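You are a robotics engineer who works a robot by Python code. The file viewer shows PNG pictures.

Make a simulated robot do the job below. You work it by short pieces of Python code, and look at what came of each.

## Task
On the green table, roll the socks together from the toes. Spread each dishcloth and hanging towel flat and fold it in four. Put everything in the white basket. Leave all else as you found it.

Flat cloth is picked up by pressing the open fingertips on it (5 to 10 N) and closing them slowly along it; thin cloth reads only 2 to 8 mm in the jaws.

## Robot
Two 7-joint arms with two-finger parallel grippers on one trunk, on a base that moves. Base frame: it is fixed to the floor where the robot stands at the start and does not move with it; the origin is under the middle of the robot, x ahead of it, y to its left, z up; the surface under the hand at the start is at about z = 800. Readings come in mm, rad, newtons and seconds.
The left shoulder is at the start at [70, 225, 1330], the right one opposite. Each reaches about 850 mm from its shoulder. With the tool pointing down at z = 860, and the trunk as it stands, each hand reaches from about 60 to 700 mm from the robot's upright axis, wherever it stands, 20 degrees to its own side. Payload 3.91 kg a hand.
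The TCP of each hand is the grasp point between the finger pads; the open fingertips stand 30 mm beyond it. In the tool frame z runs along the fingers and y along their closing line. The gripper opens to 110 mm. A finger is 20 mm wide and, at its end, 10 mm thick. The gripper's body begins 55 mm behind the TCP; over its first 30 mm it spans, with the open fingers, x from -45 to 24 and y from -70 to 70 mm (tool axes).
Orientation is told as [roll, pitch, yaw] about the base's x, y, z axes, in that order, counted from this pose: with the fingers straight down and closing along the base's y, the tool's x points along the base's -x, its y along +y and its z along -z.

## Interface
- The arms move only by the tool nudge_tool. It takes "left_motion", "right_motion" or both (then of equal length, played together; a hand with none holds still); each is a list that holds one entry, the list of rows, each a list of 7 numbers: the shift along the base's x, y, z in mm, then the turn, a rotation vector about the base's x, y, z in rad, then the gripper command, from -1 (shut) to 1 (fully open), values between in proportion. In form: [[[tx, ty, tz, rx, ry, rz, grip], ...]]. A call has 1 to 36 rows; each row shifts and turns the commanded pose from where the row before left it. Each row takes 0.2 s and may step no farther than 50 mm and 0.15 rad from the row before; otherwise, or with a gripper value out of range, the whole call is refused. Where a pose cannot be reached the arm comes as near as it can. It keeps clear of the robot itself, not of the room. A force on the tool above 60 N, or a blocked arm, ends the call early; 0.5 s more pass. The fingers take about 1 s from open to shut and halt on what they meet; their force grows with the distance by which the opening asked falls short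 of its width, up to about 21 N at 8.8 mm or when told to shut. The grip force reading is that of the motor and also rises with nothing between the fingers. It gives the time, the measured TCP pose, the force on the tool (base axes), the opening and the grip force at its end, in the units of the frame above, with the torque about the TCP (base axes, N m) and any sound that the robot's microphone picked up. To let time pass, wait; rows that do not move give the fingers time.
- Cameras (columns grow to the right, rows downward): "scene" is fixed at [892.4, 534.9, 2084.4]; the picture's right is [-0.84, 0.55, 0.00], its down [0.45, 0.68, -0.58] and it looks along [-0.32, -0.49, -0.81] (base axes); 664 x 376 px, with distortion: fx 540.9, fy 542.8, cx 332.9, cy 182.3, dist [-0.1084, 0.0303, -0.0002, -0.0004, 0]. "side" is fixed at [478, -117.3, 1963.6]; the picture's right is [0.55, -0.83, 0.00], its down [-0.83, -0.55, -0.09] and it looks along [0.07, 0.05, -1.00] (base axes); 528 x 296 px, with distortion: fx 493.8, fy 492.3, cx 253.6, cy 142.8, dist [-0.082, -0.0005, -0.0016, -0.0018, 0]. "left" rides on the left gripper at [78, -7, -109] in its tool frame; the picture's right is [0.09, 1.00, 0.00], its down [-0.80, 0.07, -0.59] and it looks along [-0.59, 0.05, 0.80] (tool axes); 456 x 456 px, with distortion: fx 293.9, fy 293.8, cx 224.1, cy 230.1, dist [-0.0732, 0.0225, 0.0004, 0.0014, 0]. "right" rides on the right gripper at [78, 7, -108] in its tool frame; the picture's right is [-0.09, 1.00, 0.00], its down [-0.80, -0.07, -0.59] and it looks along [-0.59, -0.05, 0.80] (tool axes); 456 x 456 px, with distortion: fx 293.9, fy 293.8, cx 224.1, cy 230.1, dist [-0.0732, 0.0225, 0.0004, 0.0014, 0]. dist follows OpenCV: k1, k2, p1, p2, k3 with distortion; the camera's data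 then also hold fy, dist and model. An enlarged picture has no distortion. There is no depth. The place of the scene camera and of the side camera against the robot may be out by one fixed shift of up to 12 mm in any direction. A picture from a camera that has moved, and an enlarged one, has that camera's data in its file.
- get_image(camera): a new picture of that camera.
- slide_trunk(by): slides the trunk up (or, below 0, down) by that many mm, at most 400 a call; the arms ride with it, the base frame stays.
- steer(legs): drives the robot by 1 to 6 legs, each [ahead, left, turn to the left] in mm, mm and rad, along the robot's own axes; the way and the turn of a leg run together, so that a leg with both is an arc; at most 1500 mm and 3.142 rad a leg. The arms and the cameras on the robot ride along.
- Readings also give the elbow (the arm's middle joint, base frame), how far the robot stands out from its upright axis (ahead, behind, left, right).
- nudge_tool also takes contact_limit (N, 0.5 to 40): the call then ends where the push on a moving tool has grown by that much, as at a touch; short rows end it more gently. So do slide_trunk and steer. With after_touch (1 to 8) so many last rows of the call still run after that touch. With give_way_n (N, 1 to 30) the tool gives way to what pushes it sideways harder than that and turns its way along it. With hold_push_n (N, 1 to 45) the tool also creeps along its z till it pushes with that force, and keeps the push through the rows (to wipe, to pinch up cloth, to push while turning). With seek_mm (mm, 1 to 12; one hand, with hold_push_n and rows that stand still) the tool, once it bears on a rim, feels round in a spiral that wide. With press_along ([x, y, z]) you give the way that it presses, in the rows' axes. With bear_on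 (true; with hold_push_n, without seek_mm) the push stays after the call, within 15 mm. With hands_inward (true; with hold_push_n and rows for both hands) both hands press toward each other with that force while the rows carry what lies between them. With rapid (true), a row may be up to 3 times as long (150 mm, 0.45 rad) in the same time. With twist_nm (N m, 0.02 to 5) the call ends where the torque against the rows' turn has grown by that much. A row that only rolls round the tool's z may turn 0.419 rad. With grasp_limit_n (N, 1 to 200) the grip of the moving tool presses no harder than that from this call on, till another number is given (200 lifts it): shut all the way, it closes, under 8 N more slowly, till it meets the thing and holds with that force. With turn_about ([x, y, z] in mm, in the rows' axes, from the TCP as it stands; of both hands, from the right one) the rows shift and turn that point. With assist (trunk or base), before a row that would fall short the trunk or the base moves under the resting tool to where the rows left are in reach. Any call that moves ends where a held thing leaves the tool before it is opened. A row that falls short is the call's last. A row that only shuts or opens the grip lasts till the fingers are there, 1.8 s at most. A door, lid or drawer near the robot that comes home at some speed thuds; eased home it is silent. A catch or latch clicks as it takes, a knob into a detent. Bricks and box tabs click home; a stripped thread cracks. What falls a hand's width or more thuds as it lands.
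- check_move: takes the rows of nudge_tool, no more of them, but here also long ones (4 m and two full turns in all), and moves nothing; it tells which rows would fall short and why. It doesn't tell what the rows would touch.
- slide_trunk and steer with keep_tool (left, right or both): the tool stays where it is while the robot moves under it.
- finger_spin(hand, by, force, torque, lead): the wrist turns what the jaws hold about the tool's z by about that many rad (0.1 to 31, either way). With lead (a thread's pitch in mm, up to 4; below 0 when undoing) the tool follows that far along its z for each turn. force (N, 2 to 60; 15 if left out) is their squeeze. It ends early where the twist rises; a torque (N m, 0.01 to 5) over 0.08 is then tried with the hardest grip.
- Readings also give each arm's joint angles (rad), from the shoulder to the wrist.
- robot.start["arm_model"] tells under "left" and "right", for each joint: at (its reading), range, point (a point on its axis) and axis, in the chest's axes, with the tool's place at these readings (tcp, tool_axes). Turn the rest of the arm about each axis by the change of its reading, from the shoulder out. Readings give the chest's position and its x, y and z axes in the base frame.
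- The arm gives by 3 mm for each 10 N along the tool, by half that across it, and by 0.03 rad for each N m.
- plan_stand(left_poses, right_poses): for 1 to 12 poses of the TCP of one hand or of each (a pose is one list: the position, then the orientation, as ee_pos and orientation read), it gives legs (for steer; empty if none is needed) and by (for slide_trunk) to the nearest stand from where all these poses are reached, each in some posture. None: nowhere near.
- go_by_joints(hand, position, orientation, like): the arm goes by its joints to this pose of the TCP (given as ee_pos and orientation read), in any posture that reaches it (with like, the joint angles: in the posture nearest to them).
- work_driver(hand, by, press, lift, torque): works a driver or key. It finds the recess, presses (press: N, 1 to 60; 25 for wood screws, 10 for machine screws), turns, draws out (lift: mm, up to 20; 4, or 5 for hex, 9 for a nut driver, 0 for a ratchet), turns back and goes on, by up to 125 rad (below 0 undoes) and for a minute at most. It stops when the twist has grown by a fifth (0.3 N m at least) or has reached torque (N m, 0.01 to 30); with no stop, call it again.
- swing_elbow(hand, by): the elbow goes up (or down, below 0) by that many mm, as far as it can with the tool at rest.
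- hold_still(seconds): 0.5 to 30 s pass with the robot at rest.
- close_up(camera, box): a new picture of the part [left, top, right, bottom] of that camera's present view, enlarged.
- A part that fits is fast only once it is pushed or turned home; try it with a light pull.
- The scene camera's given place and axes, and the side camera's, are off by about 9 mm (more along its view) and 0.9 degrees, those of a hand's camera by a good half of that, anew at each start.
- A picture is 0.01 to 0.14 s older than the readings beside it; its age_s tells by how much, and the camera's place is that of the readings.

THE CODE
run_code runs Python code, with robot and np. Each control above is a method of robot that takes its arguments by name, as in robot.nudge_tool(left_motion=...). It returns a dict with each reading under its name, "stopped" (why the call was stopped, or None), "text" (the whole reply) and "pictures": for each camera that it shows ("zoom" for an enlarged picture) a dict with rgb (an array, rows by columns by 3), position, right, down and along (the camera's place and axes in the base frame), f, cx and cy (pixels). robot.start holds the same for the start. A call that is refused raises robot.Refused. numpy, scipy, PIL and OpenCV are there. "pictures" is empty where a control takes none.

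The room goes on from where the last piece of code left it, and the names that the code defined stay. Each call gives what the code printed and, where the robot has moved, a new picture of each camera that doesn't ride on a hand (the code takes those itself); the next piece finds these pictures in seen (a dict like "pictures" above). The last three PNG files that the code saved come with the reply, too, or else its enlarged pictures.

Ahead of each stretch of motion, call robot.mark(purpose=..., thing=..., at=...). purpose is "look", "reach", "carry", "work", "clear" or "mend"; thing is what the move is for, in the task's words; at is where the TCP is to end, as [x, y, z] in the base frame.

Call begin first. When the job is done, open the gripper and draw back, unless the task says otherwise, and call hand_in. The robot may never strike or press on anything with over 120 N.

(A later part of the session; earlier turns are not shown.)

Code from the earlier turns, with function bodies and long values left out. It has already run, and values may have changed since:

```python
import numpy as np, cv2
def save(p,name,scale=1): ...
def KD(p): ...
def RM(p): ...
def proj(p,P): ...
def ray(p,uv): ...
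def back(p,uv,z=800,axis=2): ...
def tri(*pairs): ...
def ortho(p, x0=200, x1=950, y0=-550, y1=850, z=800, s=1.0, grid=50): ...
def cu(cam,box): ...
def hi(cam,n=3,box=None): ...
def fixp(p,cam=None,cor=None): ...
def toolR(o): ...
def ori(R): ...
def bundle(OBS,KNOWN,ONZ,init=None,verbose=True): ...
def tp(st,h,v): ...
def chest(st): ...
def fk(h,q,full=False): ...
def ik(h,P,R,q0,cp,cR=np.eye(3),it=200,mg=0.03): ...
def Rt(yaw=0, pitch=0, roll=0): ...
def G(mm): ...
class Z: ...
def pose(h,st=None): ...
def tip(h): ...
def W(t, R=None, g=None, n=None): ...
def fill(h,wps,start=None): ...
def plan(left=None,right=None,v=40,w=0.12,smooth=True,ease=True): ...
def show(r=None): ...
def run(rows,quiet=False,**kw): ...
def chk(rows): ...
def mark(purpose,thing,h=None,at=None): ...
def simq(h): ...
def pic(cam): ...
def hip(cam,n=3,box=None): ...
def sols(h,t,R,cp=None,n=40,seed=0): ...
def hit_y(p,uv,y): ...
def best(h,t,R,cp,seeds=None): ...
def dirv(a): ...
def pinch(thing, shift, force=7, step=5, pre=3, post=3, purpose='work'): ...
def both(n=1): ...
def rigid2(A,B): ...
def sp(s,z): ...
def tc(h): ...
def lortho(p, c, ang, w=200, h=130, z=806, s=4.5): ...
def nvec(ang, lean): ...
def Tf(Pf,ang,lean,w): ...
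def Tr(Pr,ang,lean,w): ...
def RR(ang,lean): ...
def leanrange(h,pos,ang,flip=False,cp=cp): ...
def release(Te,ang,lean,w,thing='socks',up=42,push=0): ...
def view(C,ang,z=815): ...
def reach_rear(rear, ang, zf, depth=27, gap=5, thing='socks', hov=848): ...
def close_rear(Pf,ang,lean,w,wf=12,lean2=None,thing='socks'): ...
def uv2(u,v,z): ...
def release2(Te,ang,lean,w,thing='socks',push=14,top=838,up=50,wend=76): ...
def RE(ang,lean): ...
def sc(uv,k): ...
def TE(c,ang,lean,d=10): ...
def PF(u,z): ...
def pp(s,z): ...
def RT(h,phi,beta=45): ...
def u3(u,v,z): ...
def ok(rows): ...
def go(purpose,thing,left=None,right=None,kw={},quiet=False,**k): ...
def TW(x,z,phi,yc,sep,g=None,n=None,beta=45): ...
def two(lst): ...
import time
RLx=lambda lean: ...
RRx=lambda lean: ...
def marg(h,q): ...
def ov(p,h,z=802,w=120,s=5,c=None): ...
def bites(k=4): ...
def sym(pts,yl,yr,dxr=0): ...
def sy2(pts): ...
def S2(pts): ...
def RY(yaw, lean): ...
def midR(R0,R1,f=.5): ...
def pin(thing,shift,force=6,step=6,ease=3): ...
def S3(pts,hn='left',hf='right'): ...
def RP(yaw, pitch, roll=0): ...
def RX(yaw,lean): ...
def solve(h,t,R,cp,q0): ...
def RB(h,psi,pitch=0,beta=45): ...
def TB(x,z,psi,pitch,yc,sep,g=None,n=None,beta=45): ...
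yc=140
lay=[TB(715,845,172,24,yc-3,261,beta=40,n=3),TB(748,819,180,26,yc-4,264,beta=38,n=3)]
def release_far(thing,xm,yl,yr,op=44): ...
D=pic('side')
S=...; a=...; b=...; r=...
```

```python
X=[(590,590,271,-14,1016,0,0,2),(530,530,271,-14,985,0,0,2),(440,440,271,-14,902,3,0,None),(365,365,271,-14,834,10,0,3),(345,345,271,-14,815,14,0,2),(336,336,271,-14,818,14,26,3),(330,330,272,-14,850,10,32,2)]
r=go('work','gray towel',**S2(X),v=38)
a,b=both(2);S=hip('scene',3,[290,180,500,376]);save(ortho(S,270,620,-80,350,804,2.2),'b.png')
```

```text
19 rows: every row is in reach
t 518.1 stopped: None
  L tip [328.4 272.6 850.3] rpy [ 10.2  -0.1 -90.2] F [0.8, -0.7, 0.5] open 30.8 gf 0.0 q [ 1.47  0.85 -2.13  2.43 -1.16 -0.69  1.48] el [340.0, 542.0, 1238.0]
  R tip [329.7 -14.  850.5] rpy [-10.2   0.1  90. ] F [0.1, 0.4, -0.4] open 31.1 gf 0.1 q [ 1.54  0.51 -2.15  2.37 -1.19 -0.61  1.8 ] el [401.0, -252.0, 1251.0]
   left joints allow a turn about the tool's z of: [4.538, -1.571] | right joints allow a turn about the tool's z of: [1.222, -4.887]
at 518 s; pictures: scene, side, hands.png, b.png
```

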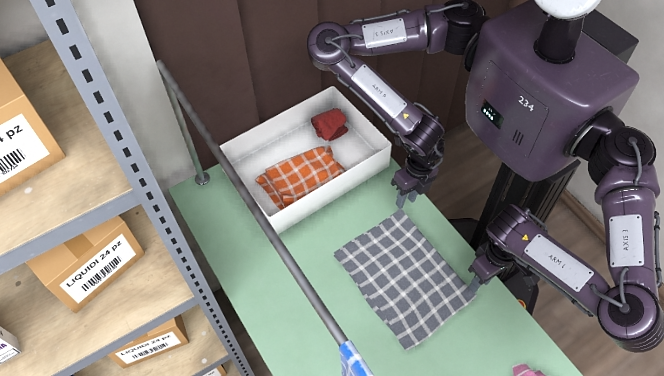

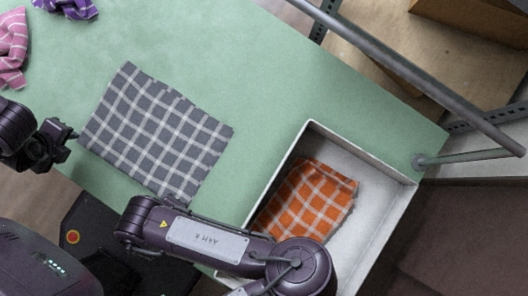

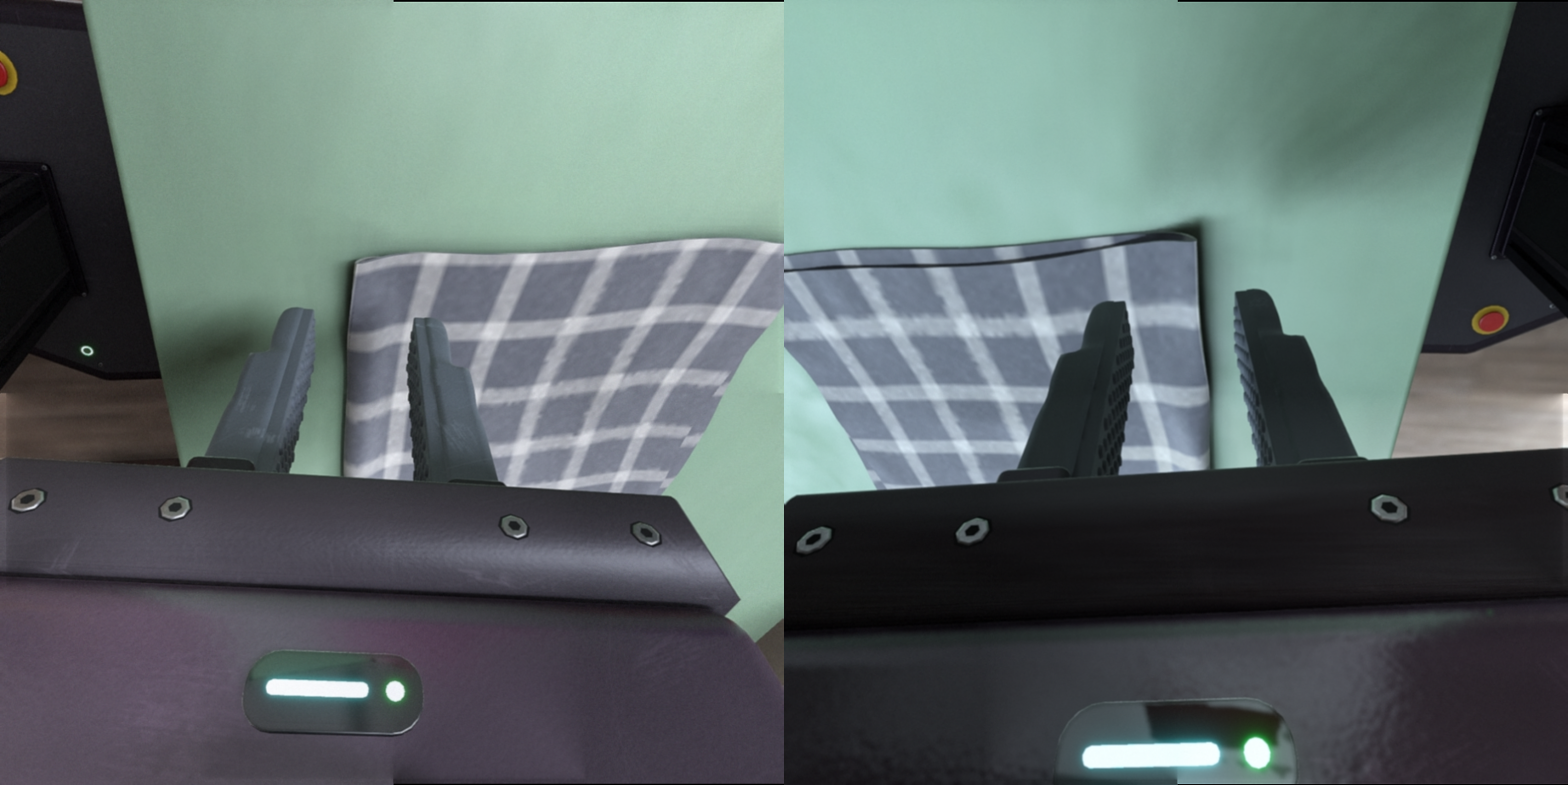

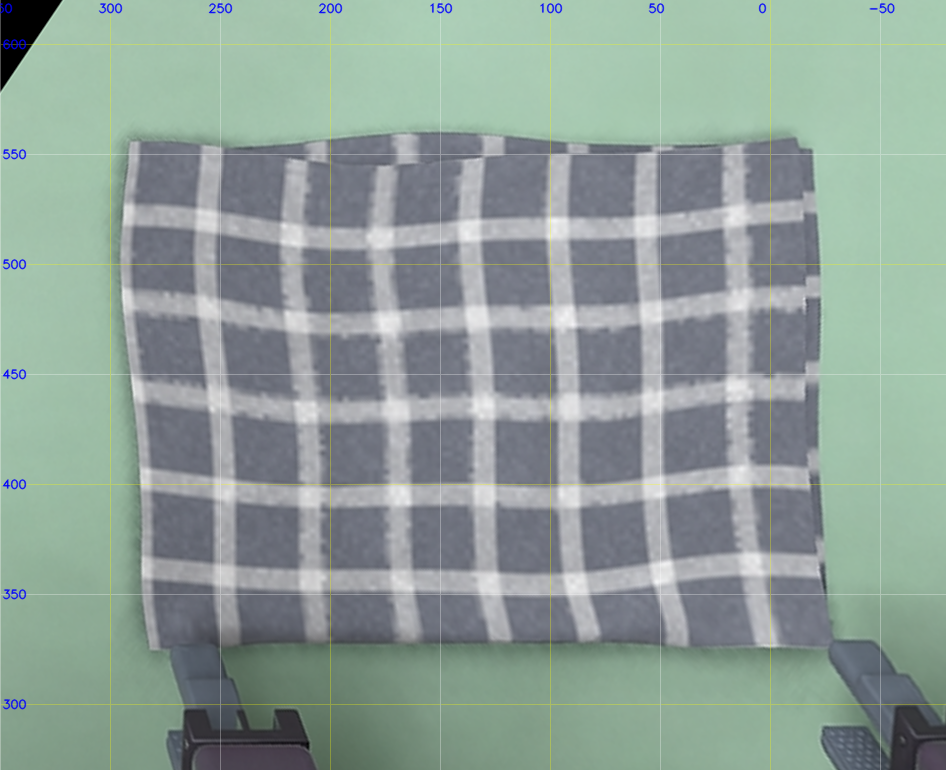

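```python
L=[W((450,225,880),Rt(228),36),W((545,137,838),RY(180,0),40,n=4)]
Rr=[W((335,40,870),Rt(132),36),W((341,127,838),RY(180,0),40,n=4)]
X=[(341,545,127,137,803,0,40,3),(341,545,135,143,860,0,0,3),(341,545,195,200,965,0,0,None),(341,545,150,155,935,0,0,None),(341,545,20,25,818,0,0,None)]
w2=S3(X,'right','left');chk(plan(L+w2['left'],Rr+w2['right']))
r=go('reach','gray towel',left=L,right=Rr)
a,b=both(2)
save(np.hstack([ov(a,'left',804),ov(b,'right',804)]),'a.png')
```

```text
32 rows: every row is in reach
15 rows: every row is in reach
t 521.7 stopped: None
  L tip [545.8 137.1 837.7] rpy [ -0.2  -0.2 179.9] F [-0.3, -0.4, 2.1] open 40.0 gf 0.1 q [ 1.61  0.17 -2.1   1.43 -1.06  0.11 -0.29] el [429.0, 361.0, 1272.0]
  R tip [340.9 127.  837.9] rpy [   0.4    0.  -180. ] F [1.9, -1.4, 1.8] open 40.0 gf 0.1 q [ 1.6   0.   -2.09  1.95 -1.09 -0.16  0.34] el [431.0, -104.0, 1270.0]
   left joints allow a turn about the tool's z of: [2.967, -3.491] | right joints allow a turn about the tool's z of: [2.793, -2.967]
at 522 s; pictures: scene, side, hands.png, a.png
```

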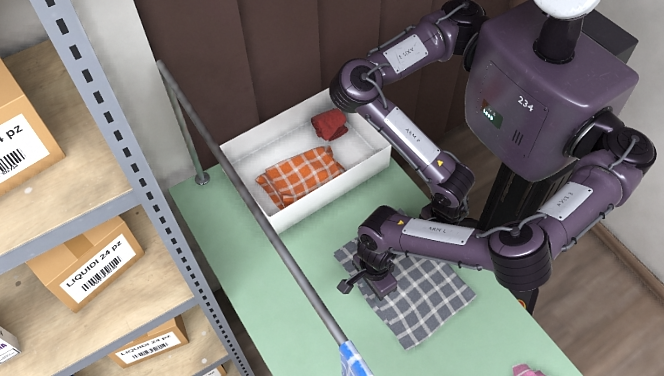

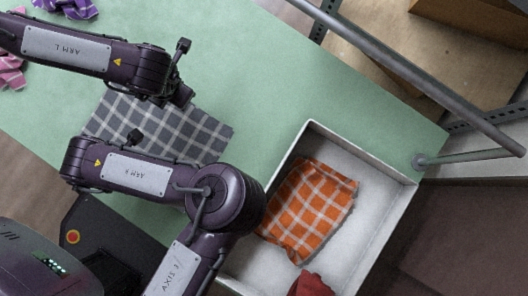

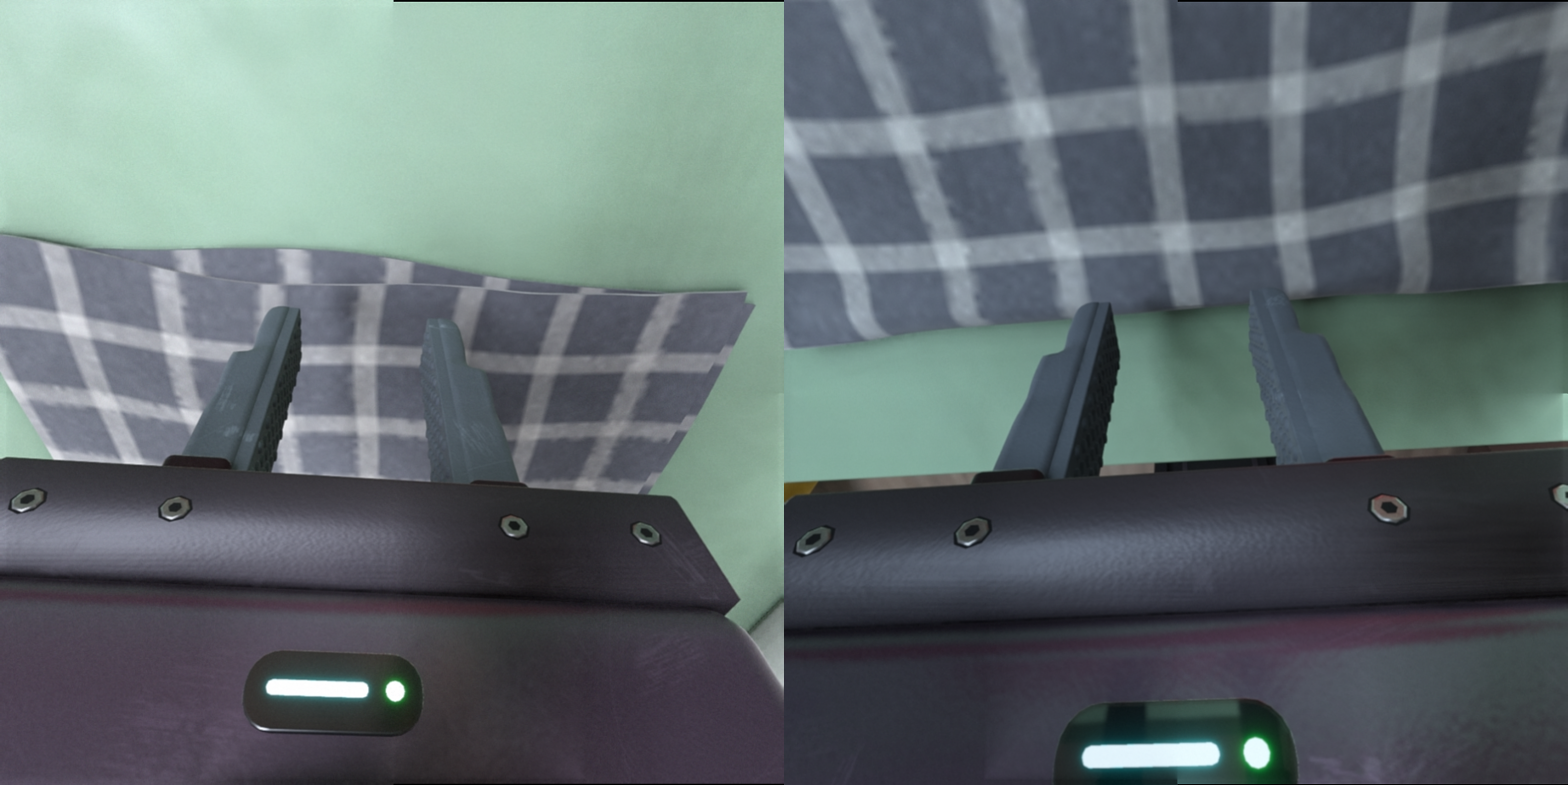

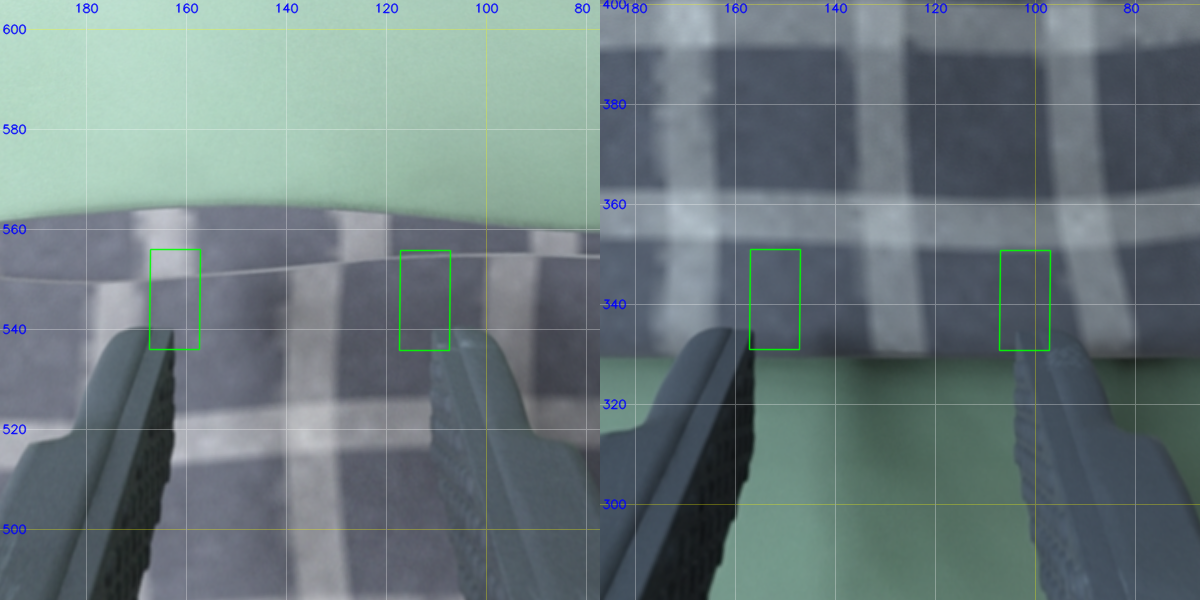

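```python
r=go('reach','gray towel',left=[W((550,133,803),RY(180,0),40,n=4)],right=[W((342,130,803),RY(180,0),40,n=4)],quiet=True)
r=pin('gray towel',{'left':(0,0,0),'right':(0,0,0)},force=7,step=7)
a,b=both(1);bites()
```

```text
5 rows: every row is in reach
pinch [('left', array([550.2, 131.6, 802.4]), 4.1, 18.3, [-0.5, 0.0, 7.0]), ('right', array([342.7, 129.9, 801.8]), 8.1, 3.4, [1.2, -1.1, 7.0])] None
t 533.1 stopped: None
  L tip [549.9 132.9 803.1] rpy [ 3.000e-01 -1.000e-01 -1.799e+02] F [0.8, -0.5, 1.6] open 4.1 gf 17.8 q [ 1.53  0.13 -2.13  1.33 -1.01  0.09 -0.33] el [430.0, 350.0, 1248.0]
  R tip [342.4 129.8 802.8] rpy [-1.000e-01  1.000e-01 -1.799e+02] F [0.8, -0.2, 1.9] open 7.6 gf 2.1 q [ 1.53 -0.02 -2.15  1.87 -1.03 -0.21  0.28] el [429.0, -98.0, 1246.0]
   left joints allow a turn about the tool's z of: [2.967, -3.665] | right joints allow a turn about the tool's z of: [2.967, -2.443]
at 533 s; pictures: scene, side, hands.png, bites.png
```

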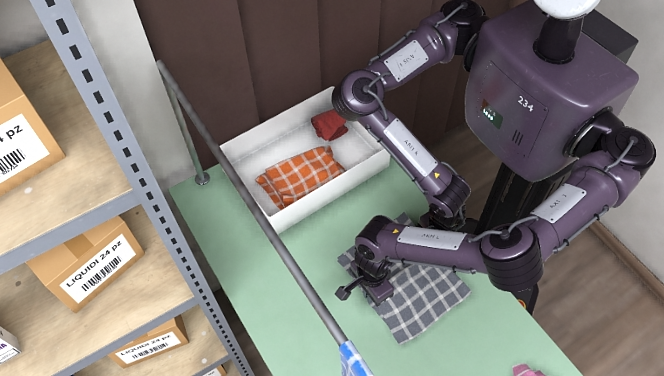

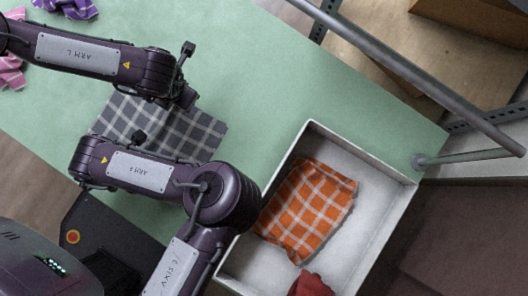

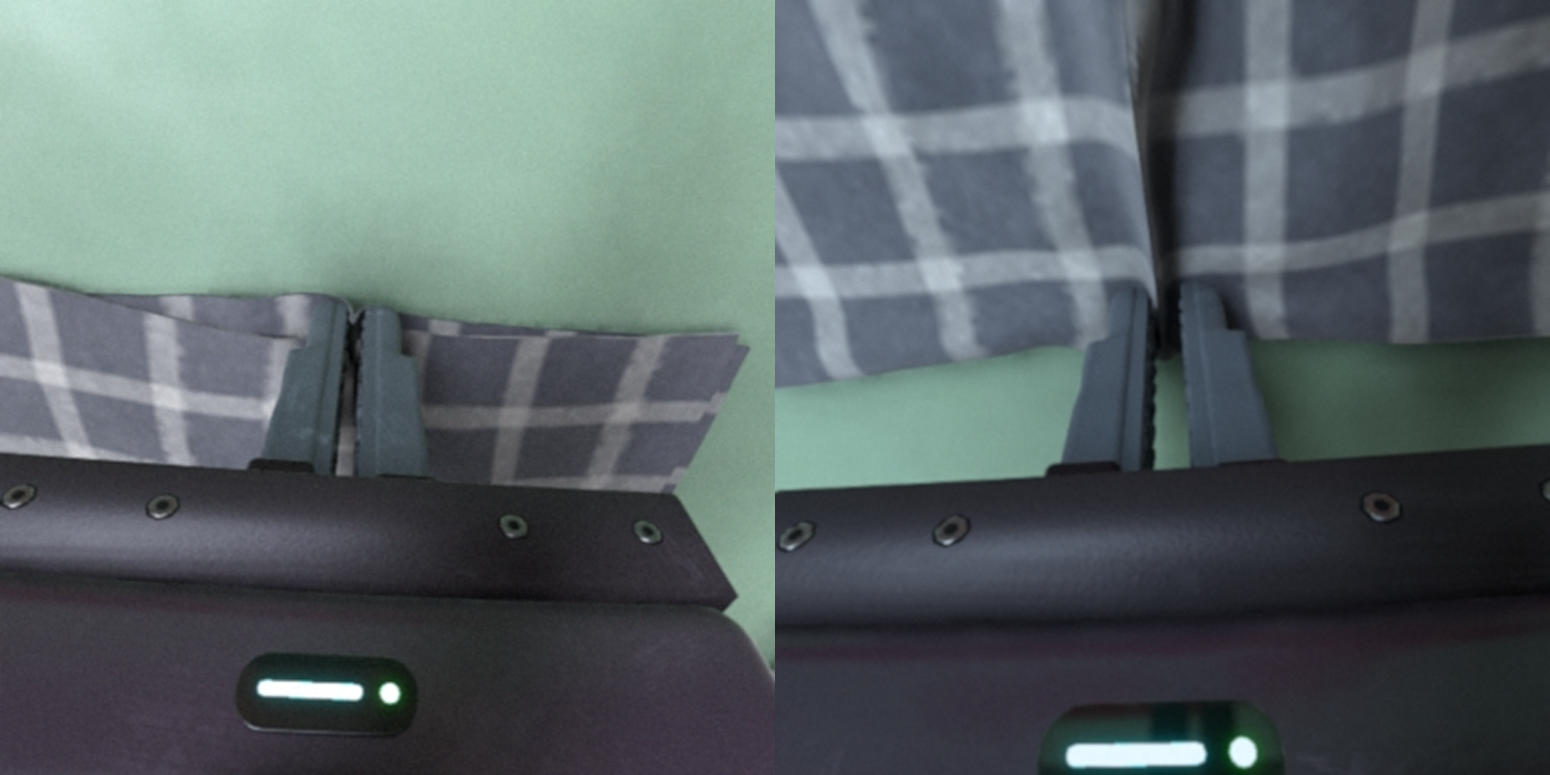

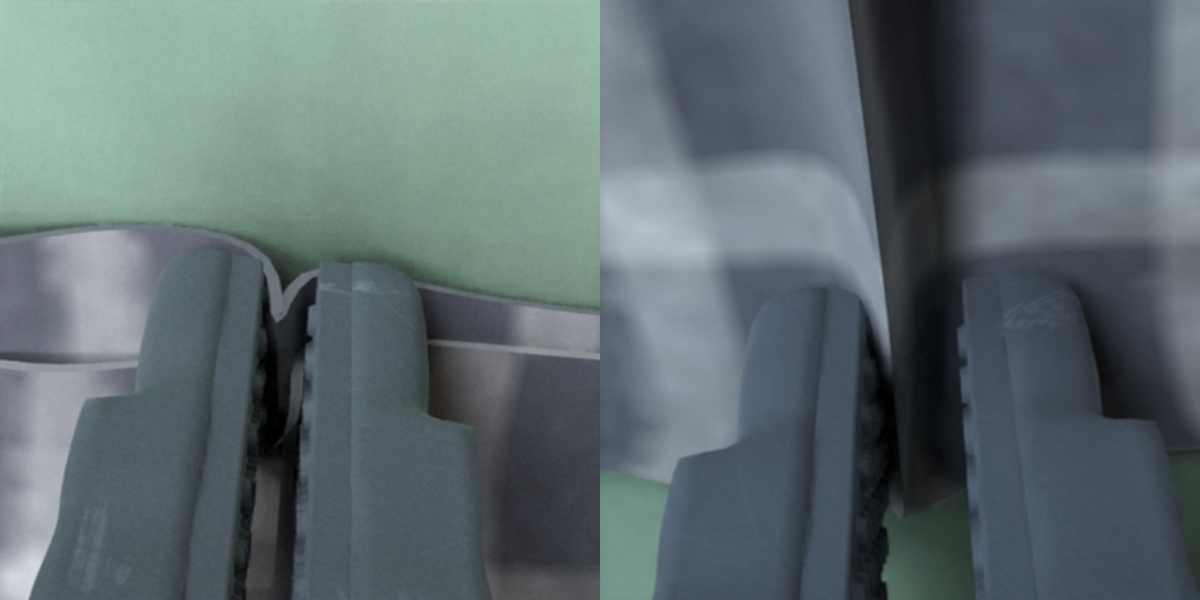

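```python
mark('work','gray towel',at=pose('right')[0])
r=run({'right':[[0,0,0.5,0,0,0,-1]]*4})
if r['right_grasp_force']>12:
    X=[(342,550,134,136,860,0,0,3),(342,550,160,161,925,0,0,2),(342,550,198,198,968,0,0,3)]
    r=go('work','gray towel',**S3(X,'right','left'),v=35)
    time.sleep(.5)
a,b=both(1);S=hip('scene',3,[310,180,500,376]);save(S,'b.png')
```

```text
t 534.4 stopped: None
  L tip [549.8 132.9 803. ] rpy [ 3.000e-01 -1.000e-01 -1.799e+02] F [0.6, -0.3, 1.6] open 4.1 gf 17.7 q [ 1.53  0.13 -2.13  1.33 -1.01  0.09 -0.33] el [430.0, 350.0, 1249.0]
  R tip [343.  130.1 805. ] rpy [-1.000e-01  1.000e-01 -1.799e+02] F [0.0, -0.4, 3.2] open 3.5 gf 18.6 q [ 1.53 -0.02 -2.14  1.87 -1.03 -0.21  0.28] el [430.0, -99.0, 1247.0]
   right joints allow a turn about the tool's z of: [2.967, -2.443]
10 rows: every row is in reach
t 537.6 stopped: None
  L tip [550.  198.7 968. ] rpy [-1.000e-01  1.000e-01 -1.799e+02] F [1.0, -0.2, 0.8] open 4.1 gf 17.6 q [ 1.88  0.42 -2.    1.68 -1.24  0.24 -0.32] el [401.0, 433.0, 1348.0]
  R tip [341.5 198.2 967.7] rpy [ 0.000e+00  1.000e-01 -1.799e+02] F [2.4, 0.0, -0.6] open 2.2 gf 15.5 q [ 1.86 -0.12 -1.79  1.92 -1.24  0.18  0.48] el [415.0, -65.0, 1352.0]
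   left joints allow a turn about the tool's z of: [2.967, -3.316] | right joints allow a turn about the tool's z of: [2.618, -3.142]
at 539 s; pictures: scene, side, hands.png, b.png
```

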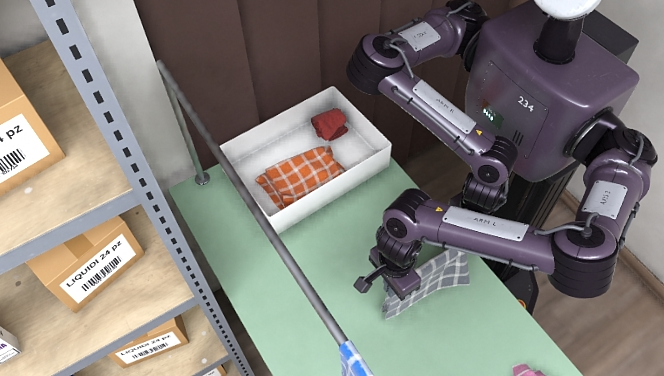

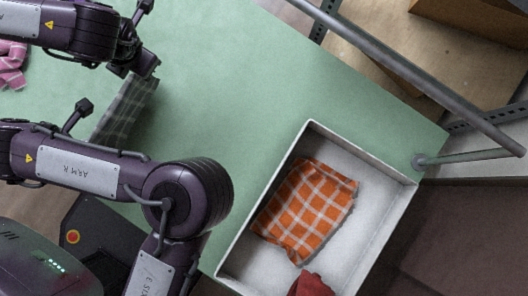

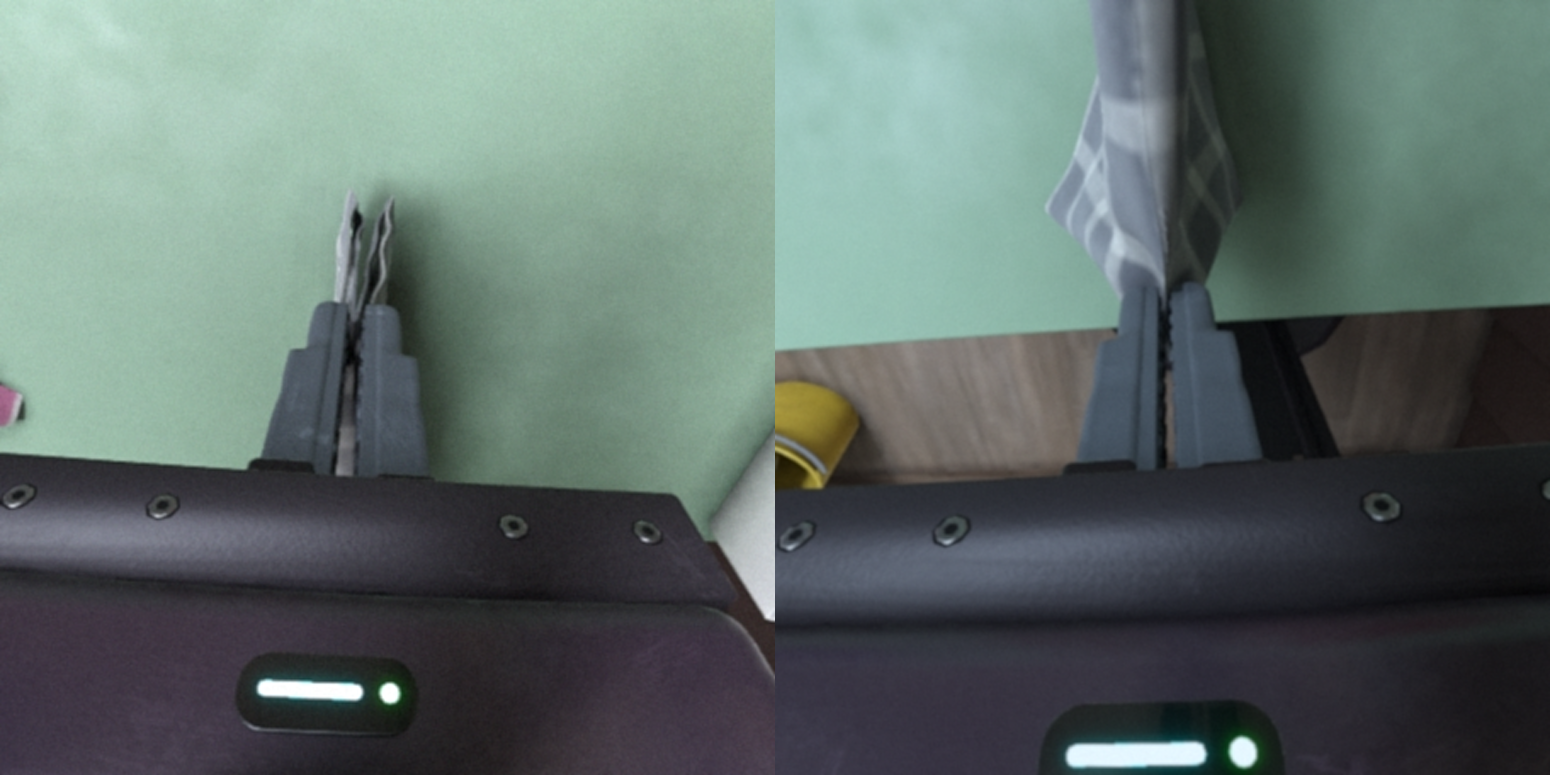

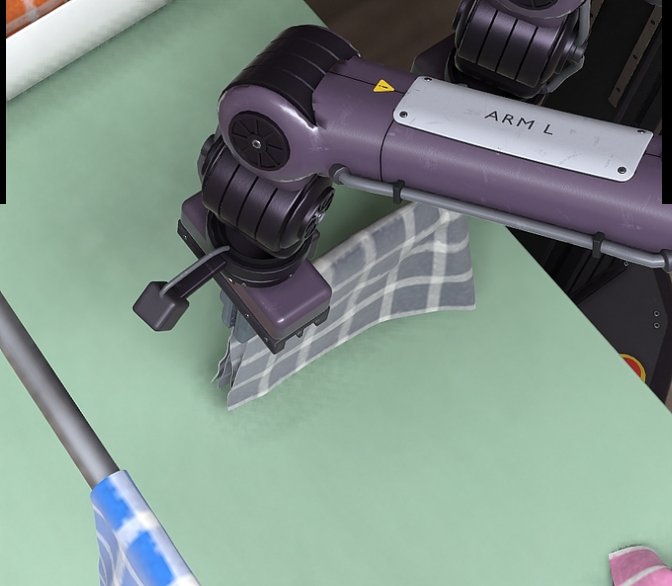

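```python
def S4(pts,hn,hf):
    return {hn:[W((xn,y,z),RY(180,ln),g,n) for xn,xf,y,z,ln,lf,g,n in pts],hf:[W((xf,y,z),RY(180,lf),g,n) for xn,xf,y,z,ln,lf,g,n in pts]}
X=[(342,550,165,952,-16,-5,0,2),(342,550,115,925,-28,-6,0,2),(342,550,62,865,-28,-3,0,2),(342,550,32,824,-25,0,0,3)]
r=go('work','gray towel',**S4(X,'right','left'),v=40,w=.14)
a,b=both(1);S=hip('scene',3,[310,180,500,376]);save(S,'b.png')
```

```text
11 rows: every row is in reach
t 542.6 stopped: None
  L tip [550.   31.4 824.2] rpy [-1.000e-01  2.000e-01  1.798e+02] F [-0.2, -0.3, 1.9] open 3.8 gf 17.4 q [ 1.54 -0.18 -2.13  1.09 -1.06  0.21 -0.24] el [422.0, 259.0, 1252.0]
  R tip [341.5  31.7 823.7] rpy [-25.2  -0.2 179.9] F [3.3, -1.5, 0.0] open 2.2 gf 15.7 q [ 1.38  0.91 -2.15  2.22 -0.59 -0.32 -0.55] el [322.0, -349.0, 1223.0]
   left joints allow a turn about the tool's z of: [3.142, -3.665] | right joints allow a turn about the tool's z of: [3.665, -2.618]
at 543 s; pictures: scene, side, hands.png, b.png
```

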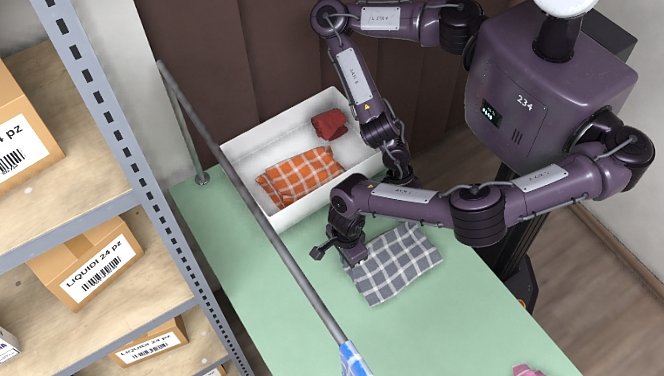

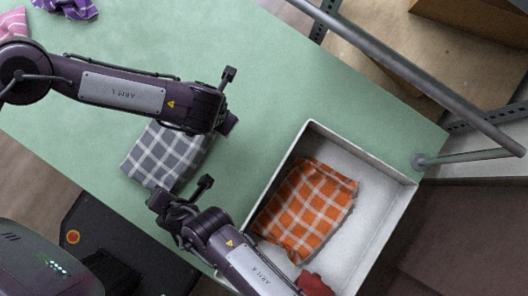

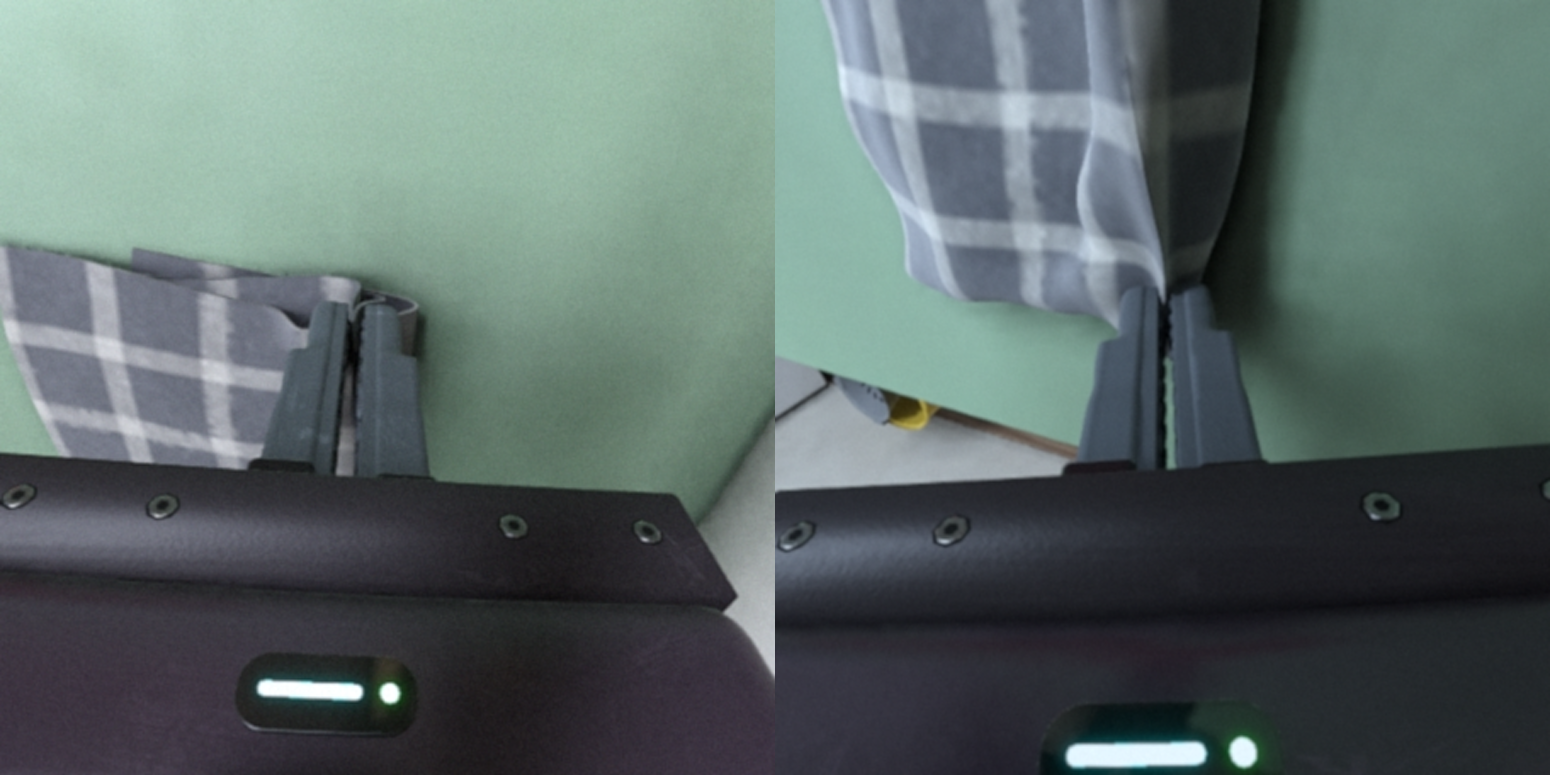

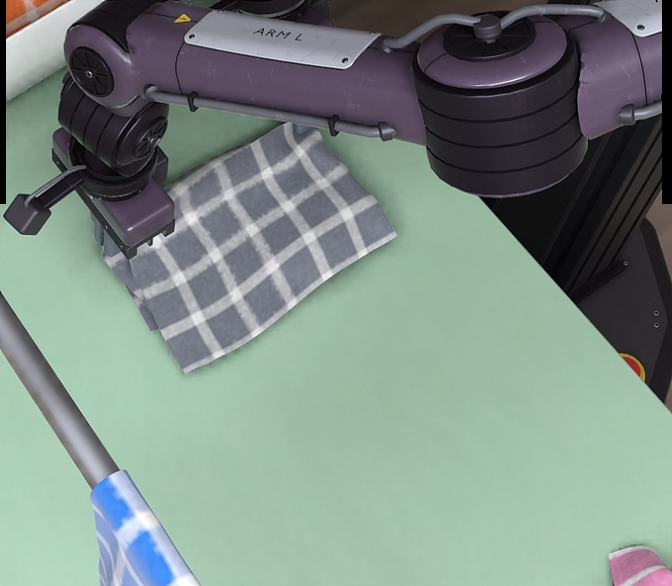

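```python
X=[(342,550,12,832,-25,0,0,2),(342,550,-10,822,-20,2,0,3)]
r=go('work','gray towel',**S4(X,'right','left'),v=40,w=.14)
a,b=both(1);S=hip('scene',4,[310,180,470,330]);save(S,'b.png')
```

```text
6 rows: every row is in reach
t 544.2 stopped: None
  L tip [550.2 -10.5 822.2] rpy [   1.8    0.  -179.7] F [-0.5, -0.4, 0.8] open 3.8 gf 17.5 q [ 1.5  -0.29 -2.12  0.94 -1.05  0.25 -0.25] el [412.0, 226.0, 1240.0]
  R tip [342.4 -10.2 822.1] rpy [ -19.8    0.  -179.8] F [0.5, -0.3, -0.6] open 2.2 gf 15.8 q [ 1.42  0.98 -2.16  2.25 -0.69 -0.33 -0.56] el [307.0, -362.0, 1234.0]
   left joints allow a turn about the tool's z of: [1.047, -3.84] | right joints allow a turn about the tool's z of: [3.665, -2.443]
at 544 s; pictures: scene, side, hands.png, b.png
```

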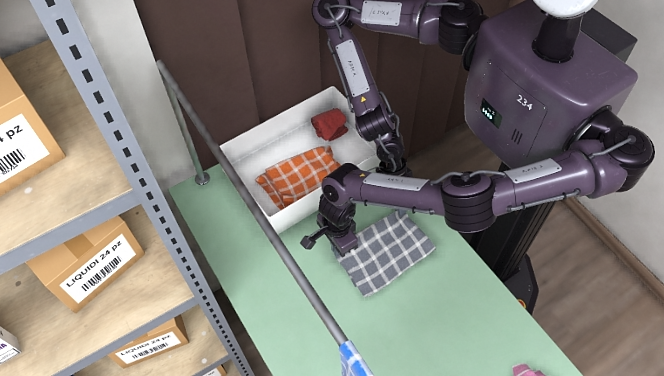

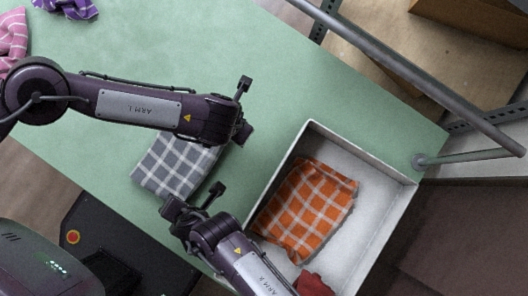

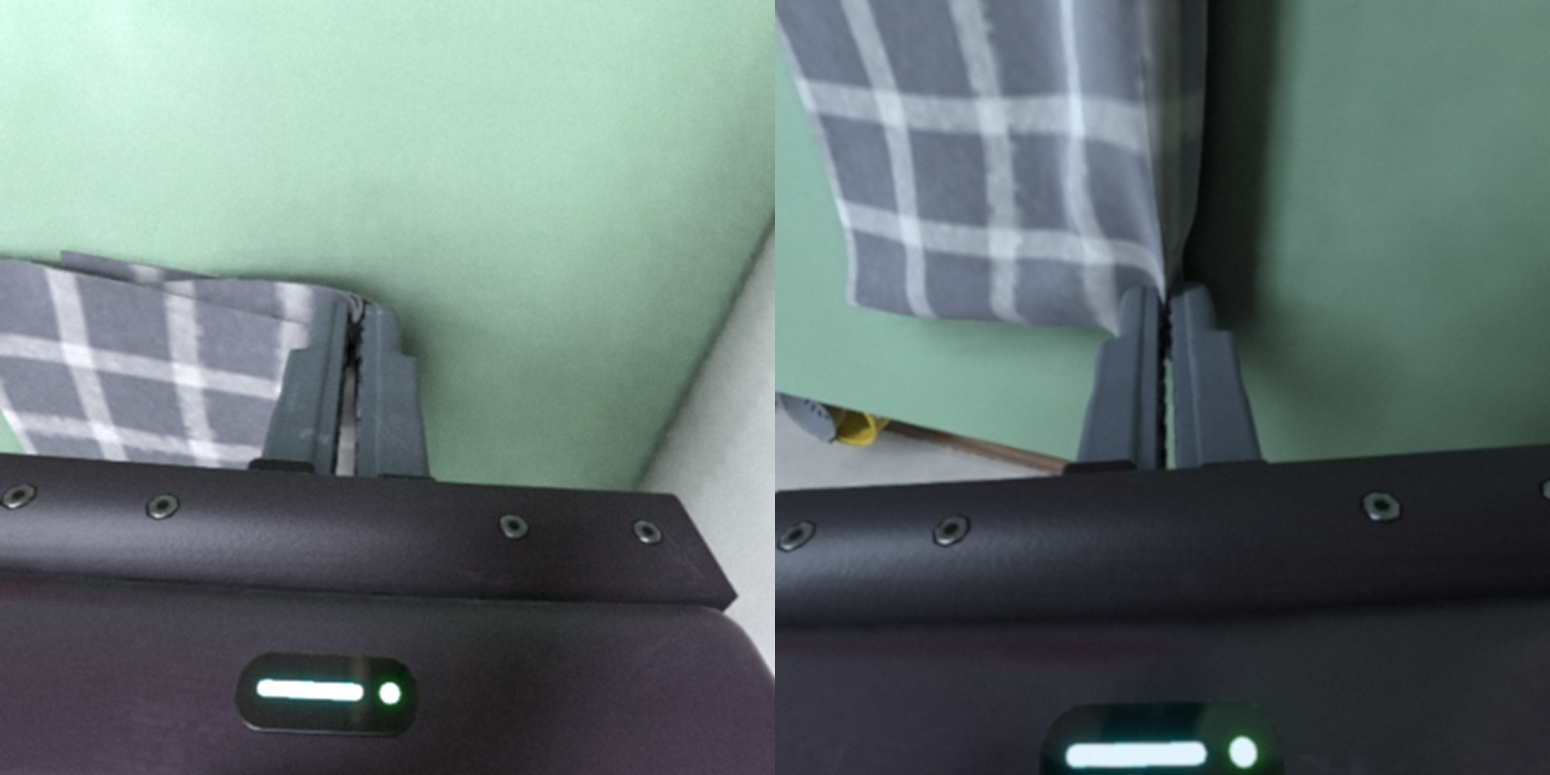

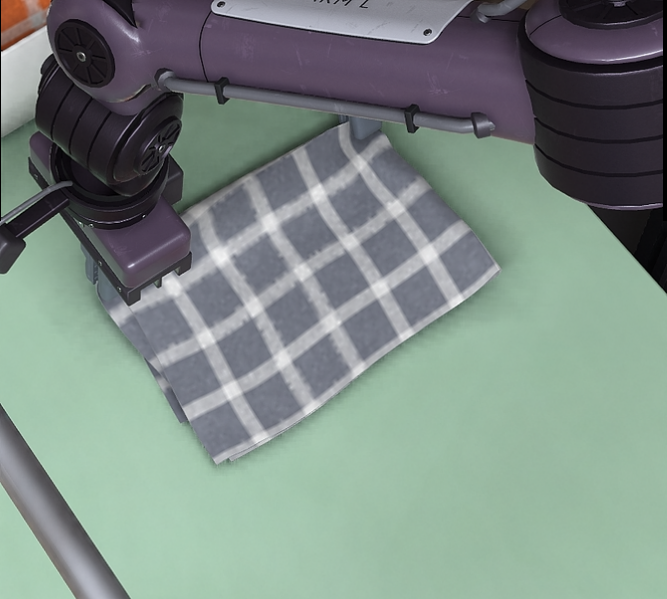

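```python
X=[(342,550,-14,817,-20,2,0,1),(342,550,-22,819,-18,4,28,3),(342,550,-16,855,-10,6,34,2)]
r=go('clear','gray towel',**S4(X,'right','left'),quiet=True)
L=[W((560,130,920),RY(180,18),36),W((520,330,960),Rt(190,0,30),40)]
Rr=[W((342,15,866),Rt(140,0,0),46),W((350,52,848),RP(90,3),56)]
r=go('reach','gray towel',left=L,right=Rr)
b=hip('right',2);save(b,'a.png')
S=hip('scene',5,[320,185,465,310])
save(np.hstack([ortho(S,290,600,-80,200,808,2.4),ortho(b,290,600,-80,200,808,2.4)]),'b.png');save(S,'c.png')
```

```text
7 rows: every row is in reach
15 rows: every row is in reach
t 550.3 stopped: None
  L tip [519.6 330.2 959.8] rpy [  30.3    0.  -170.2] F [1.3, -0.6, 0.2] open 39.2 gf 0.1 q [ 1.8   1.25 -2.    1.92 -0.94  0.34 -0.69] el [240.0, 608.0, 1286.0]
  R tip [350.5  52.7 848.2] rpy [-2.8  0.2 89.8] F [0.4, 0.3, 0.3] open 55.6 gf 0.1 q [ 1.47  0.35 -1.97  2.14 -1.26 -0.36  1.77] el [417.0, -206.0, 1234.0]
   left joints allow a turn about the tool's z of: [2.443, -3.665] | right joints allow a turn about the tool's z of: [1.222, -5.061]
at 550 s; pictures: scene, side, a.png, b.png, c.png
```

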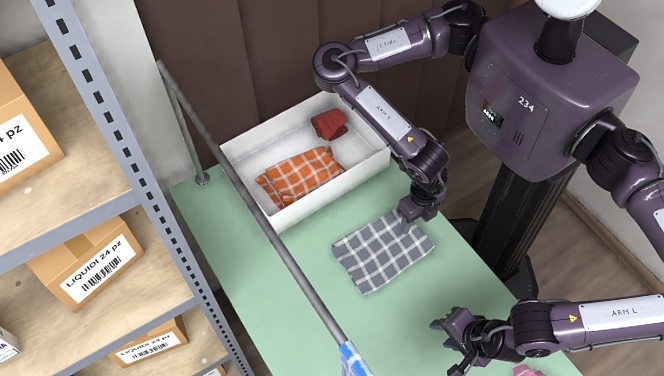

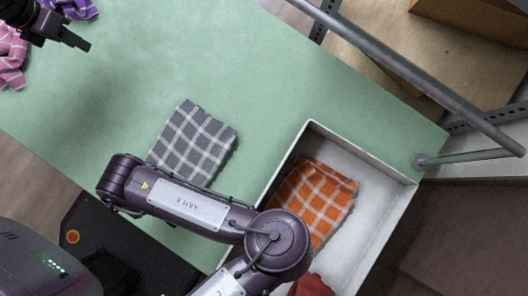

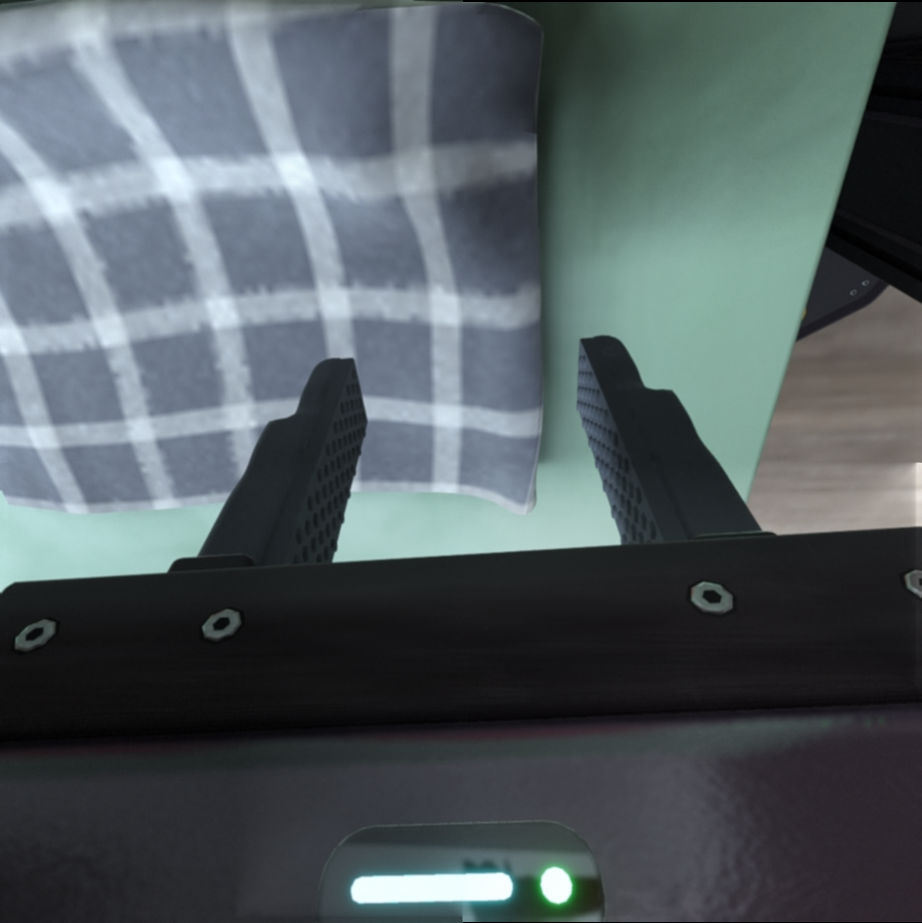

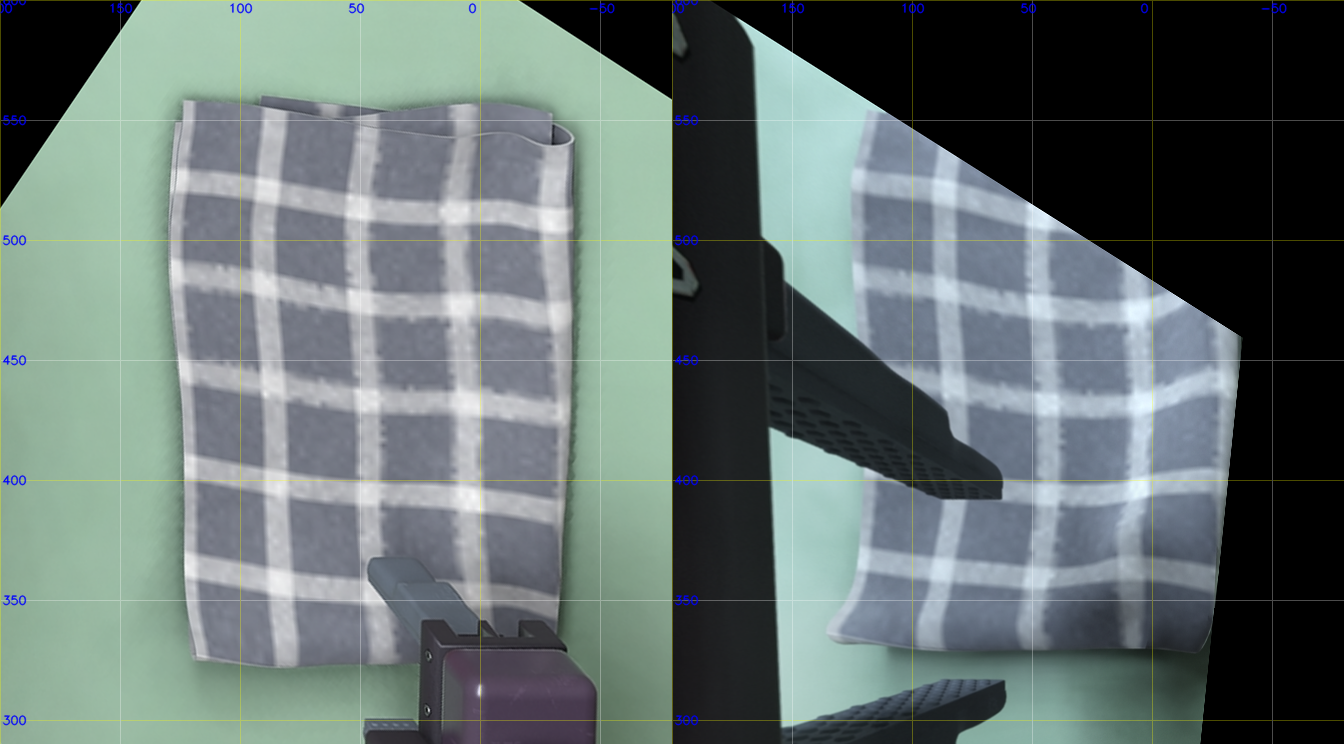

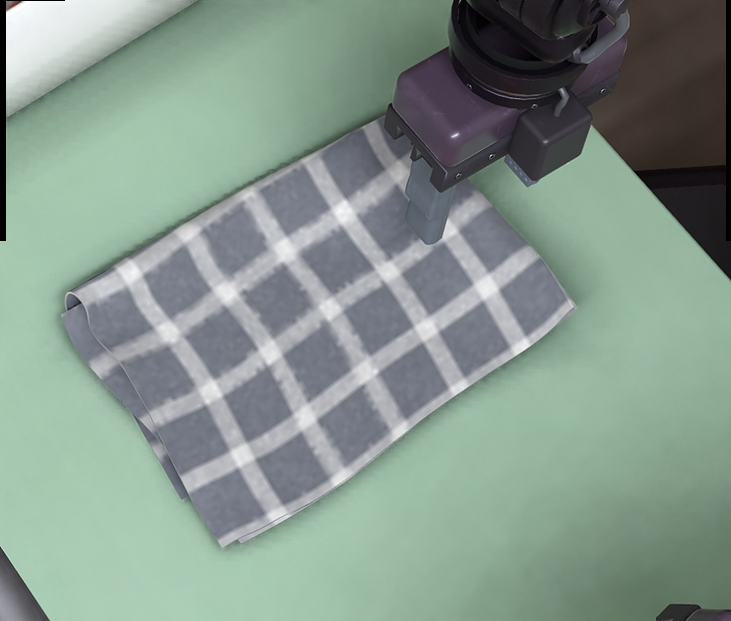

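```python
a=hip('left',3);save(a,'a.png');save(hip('scene',6,[400,220,455,275]),'b.png')
```

```text
at 550 s; pictures: a.png, b.png
```

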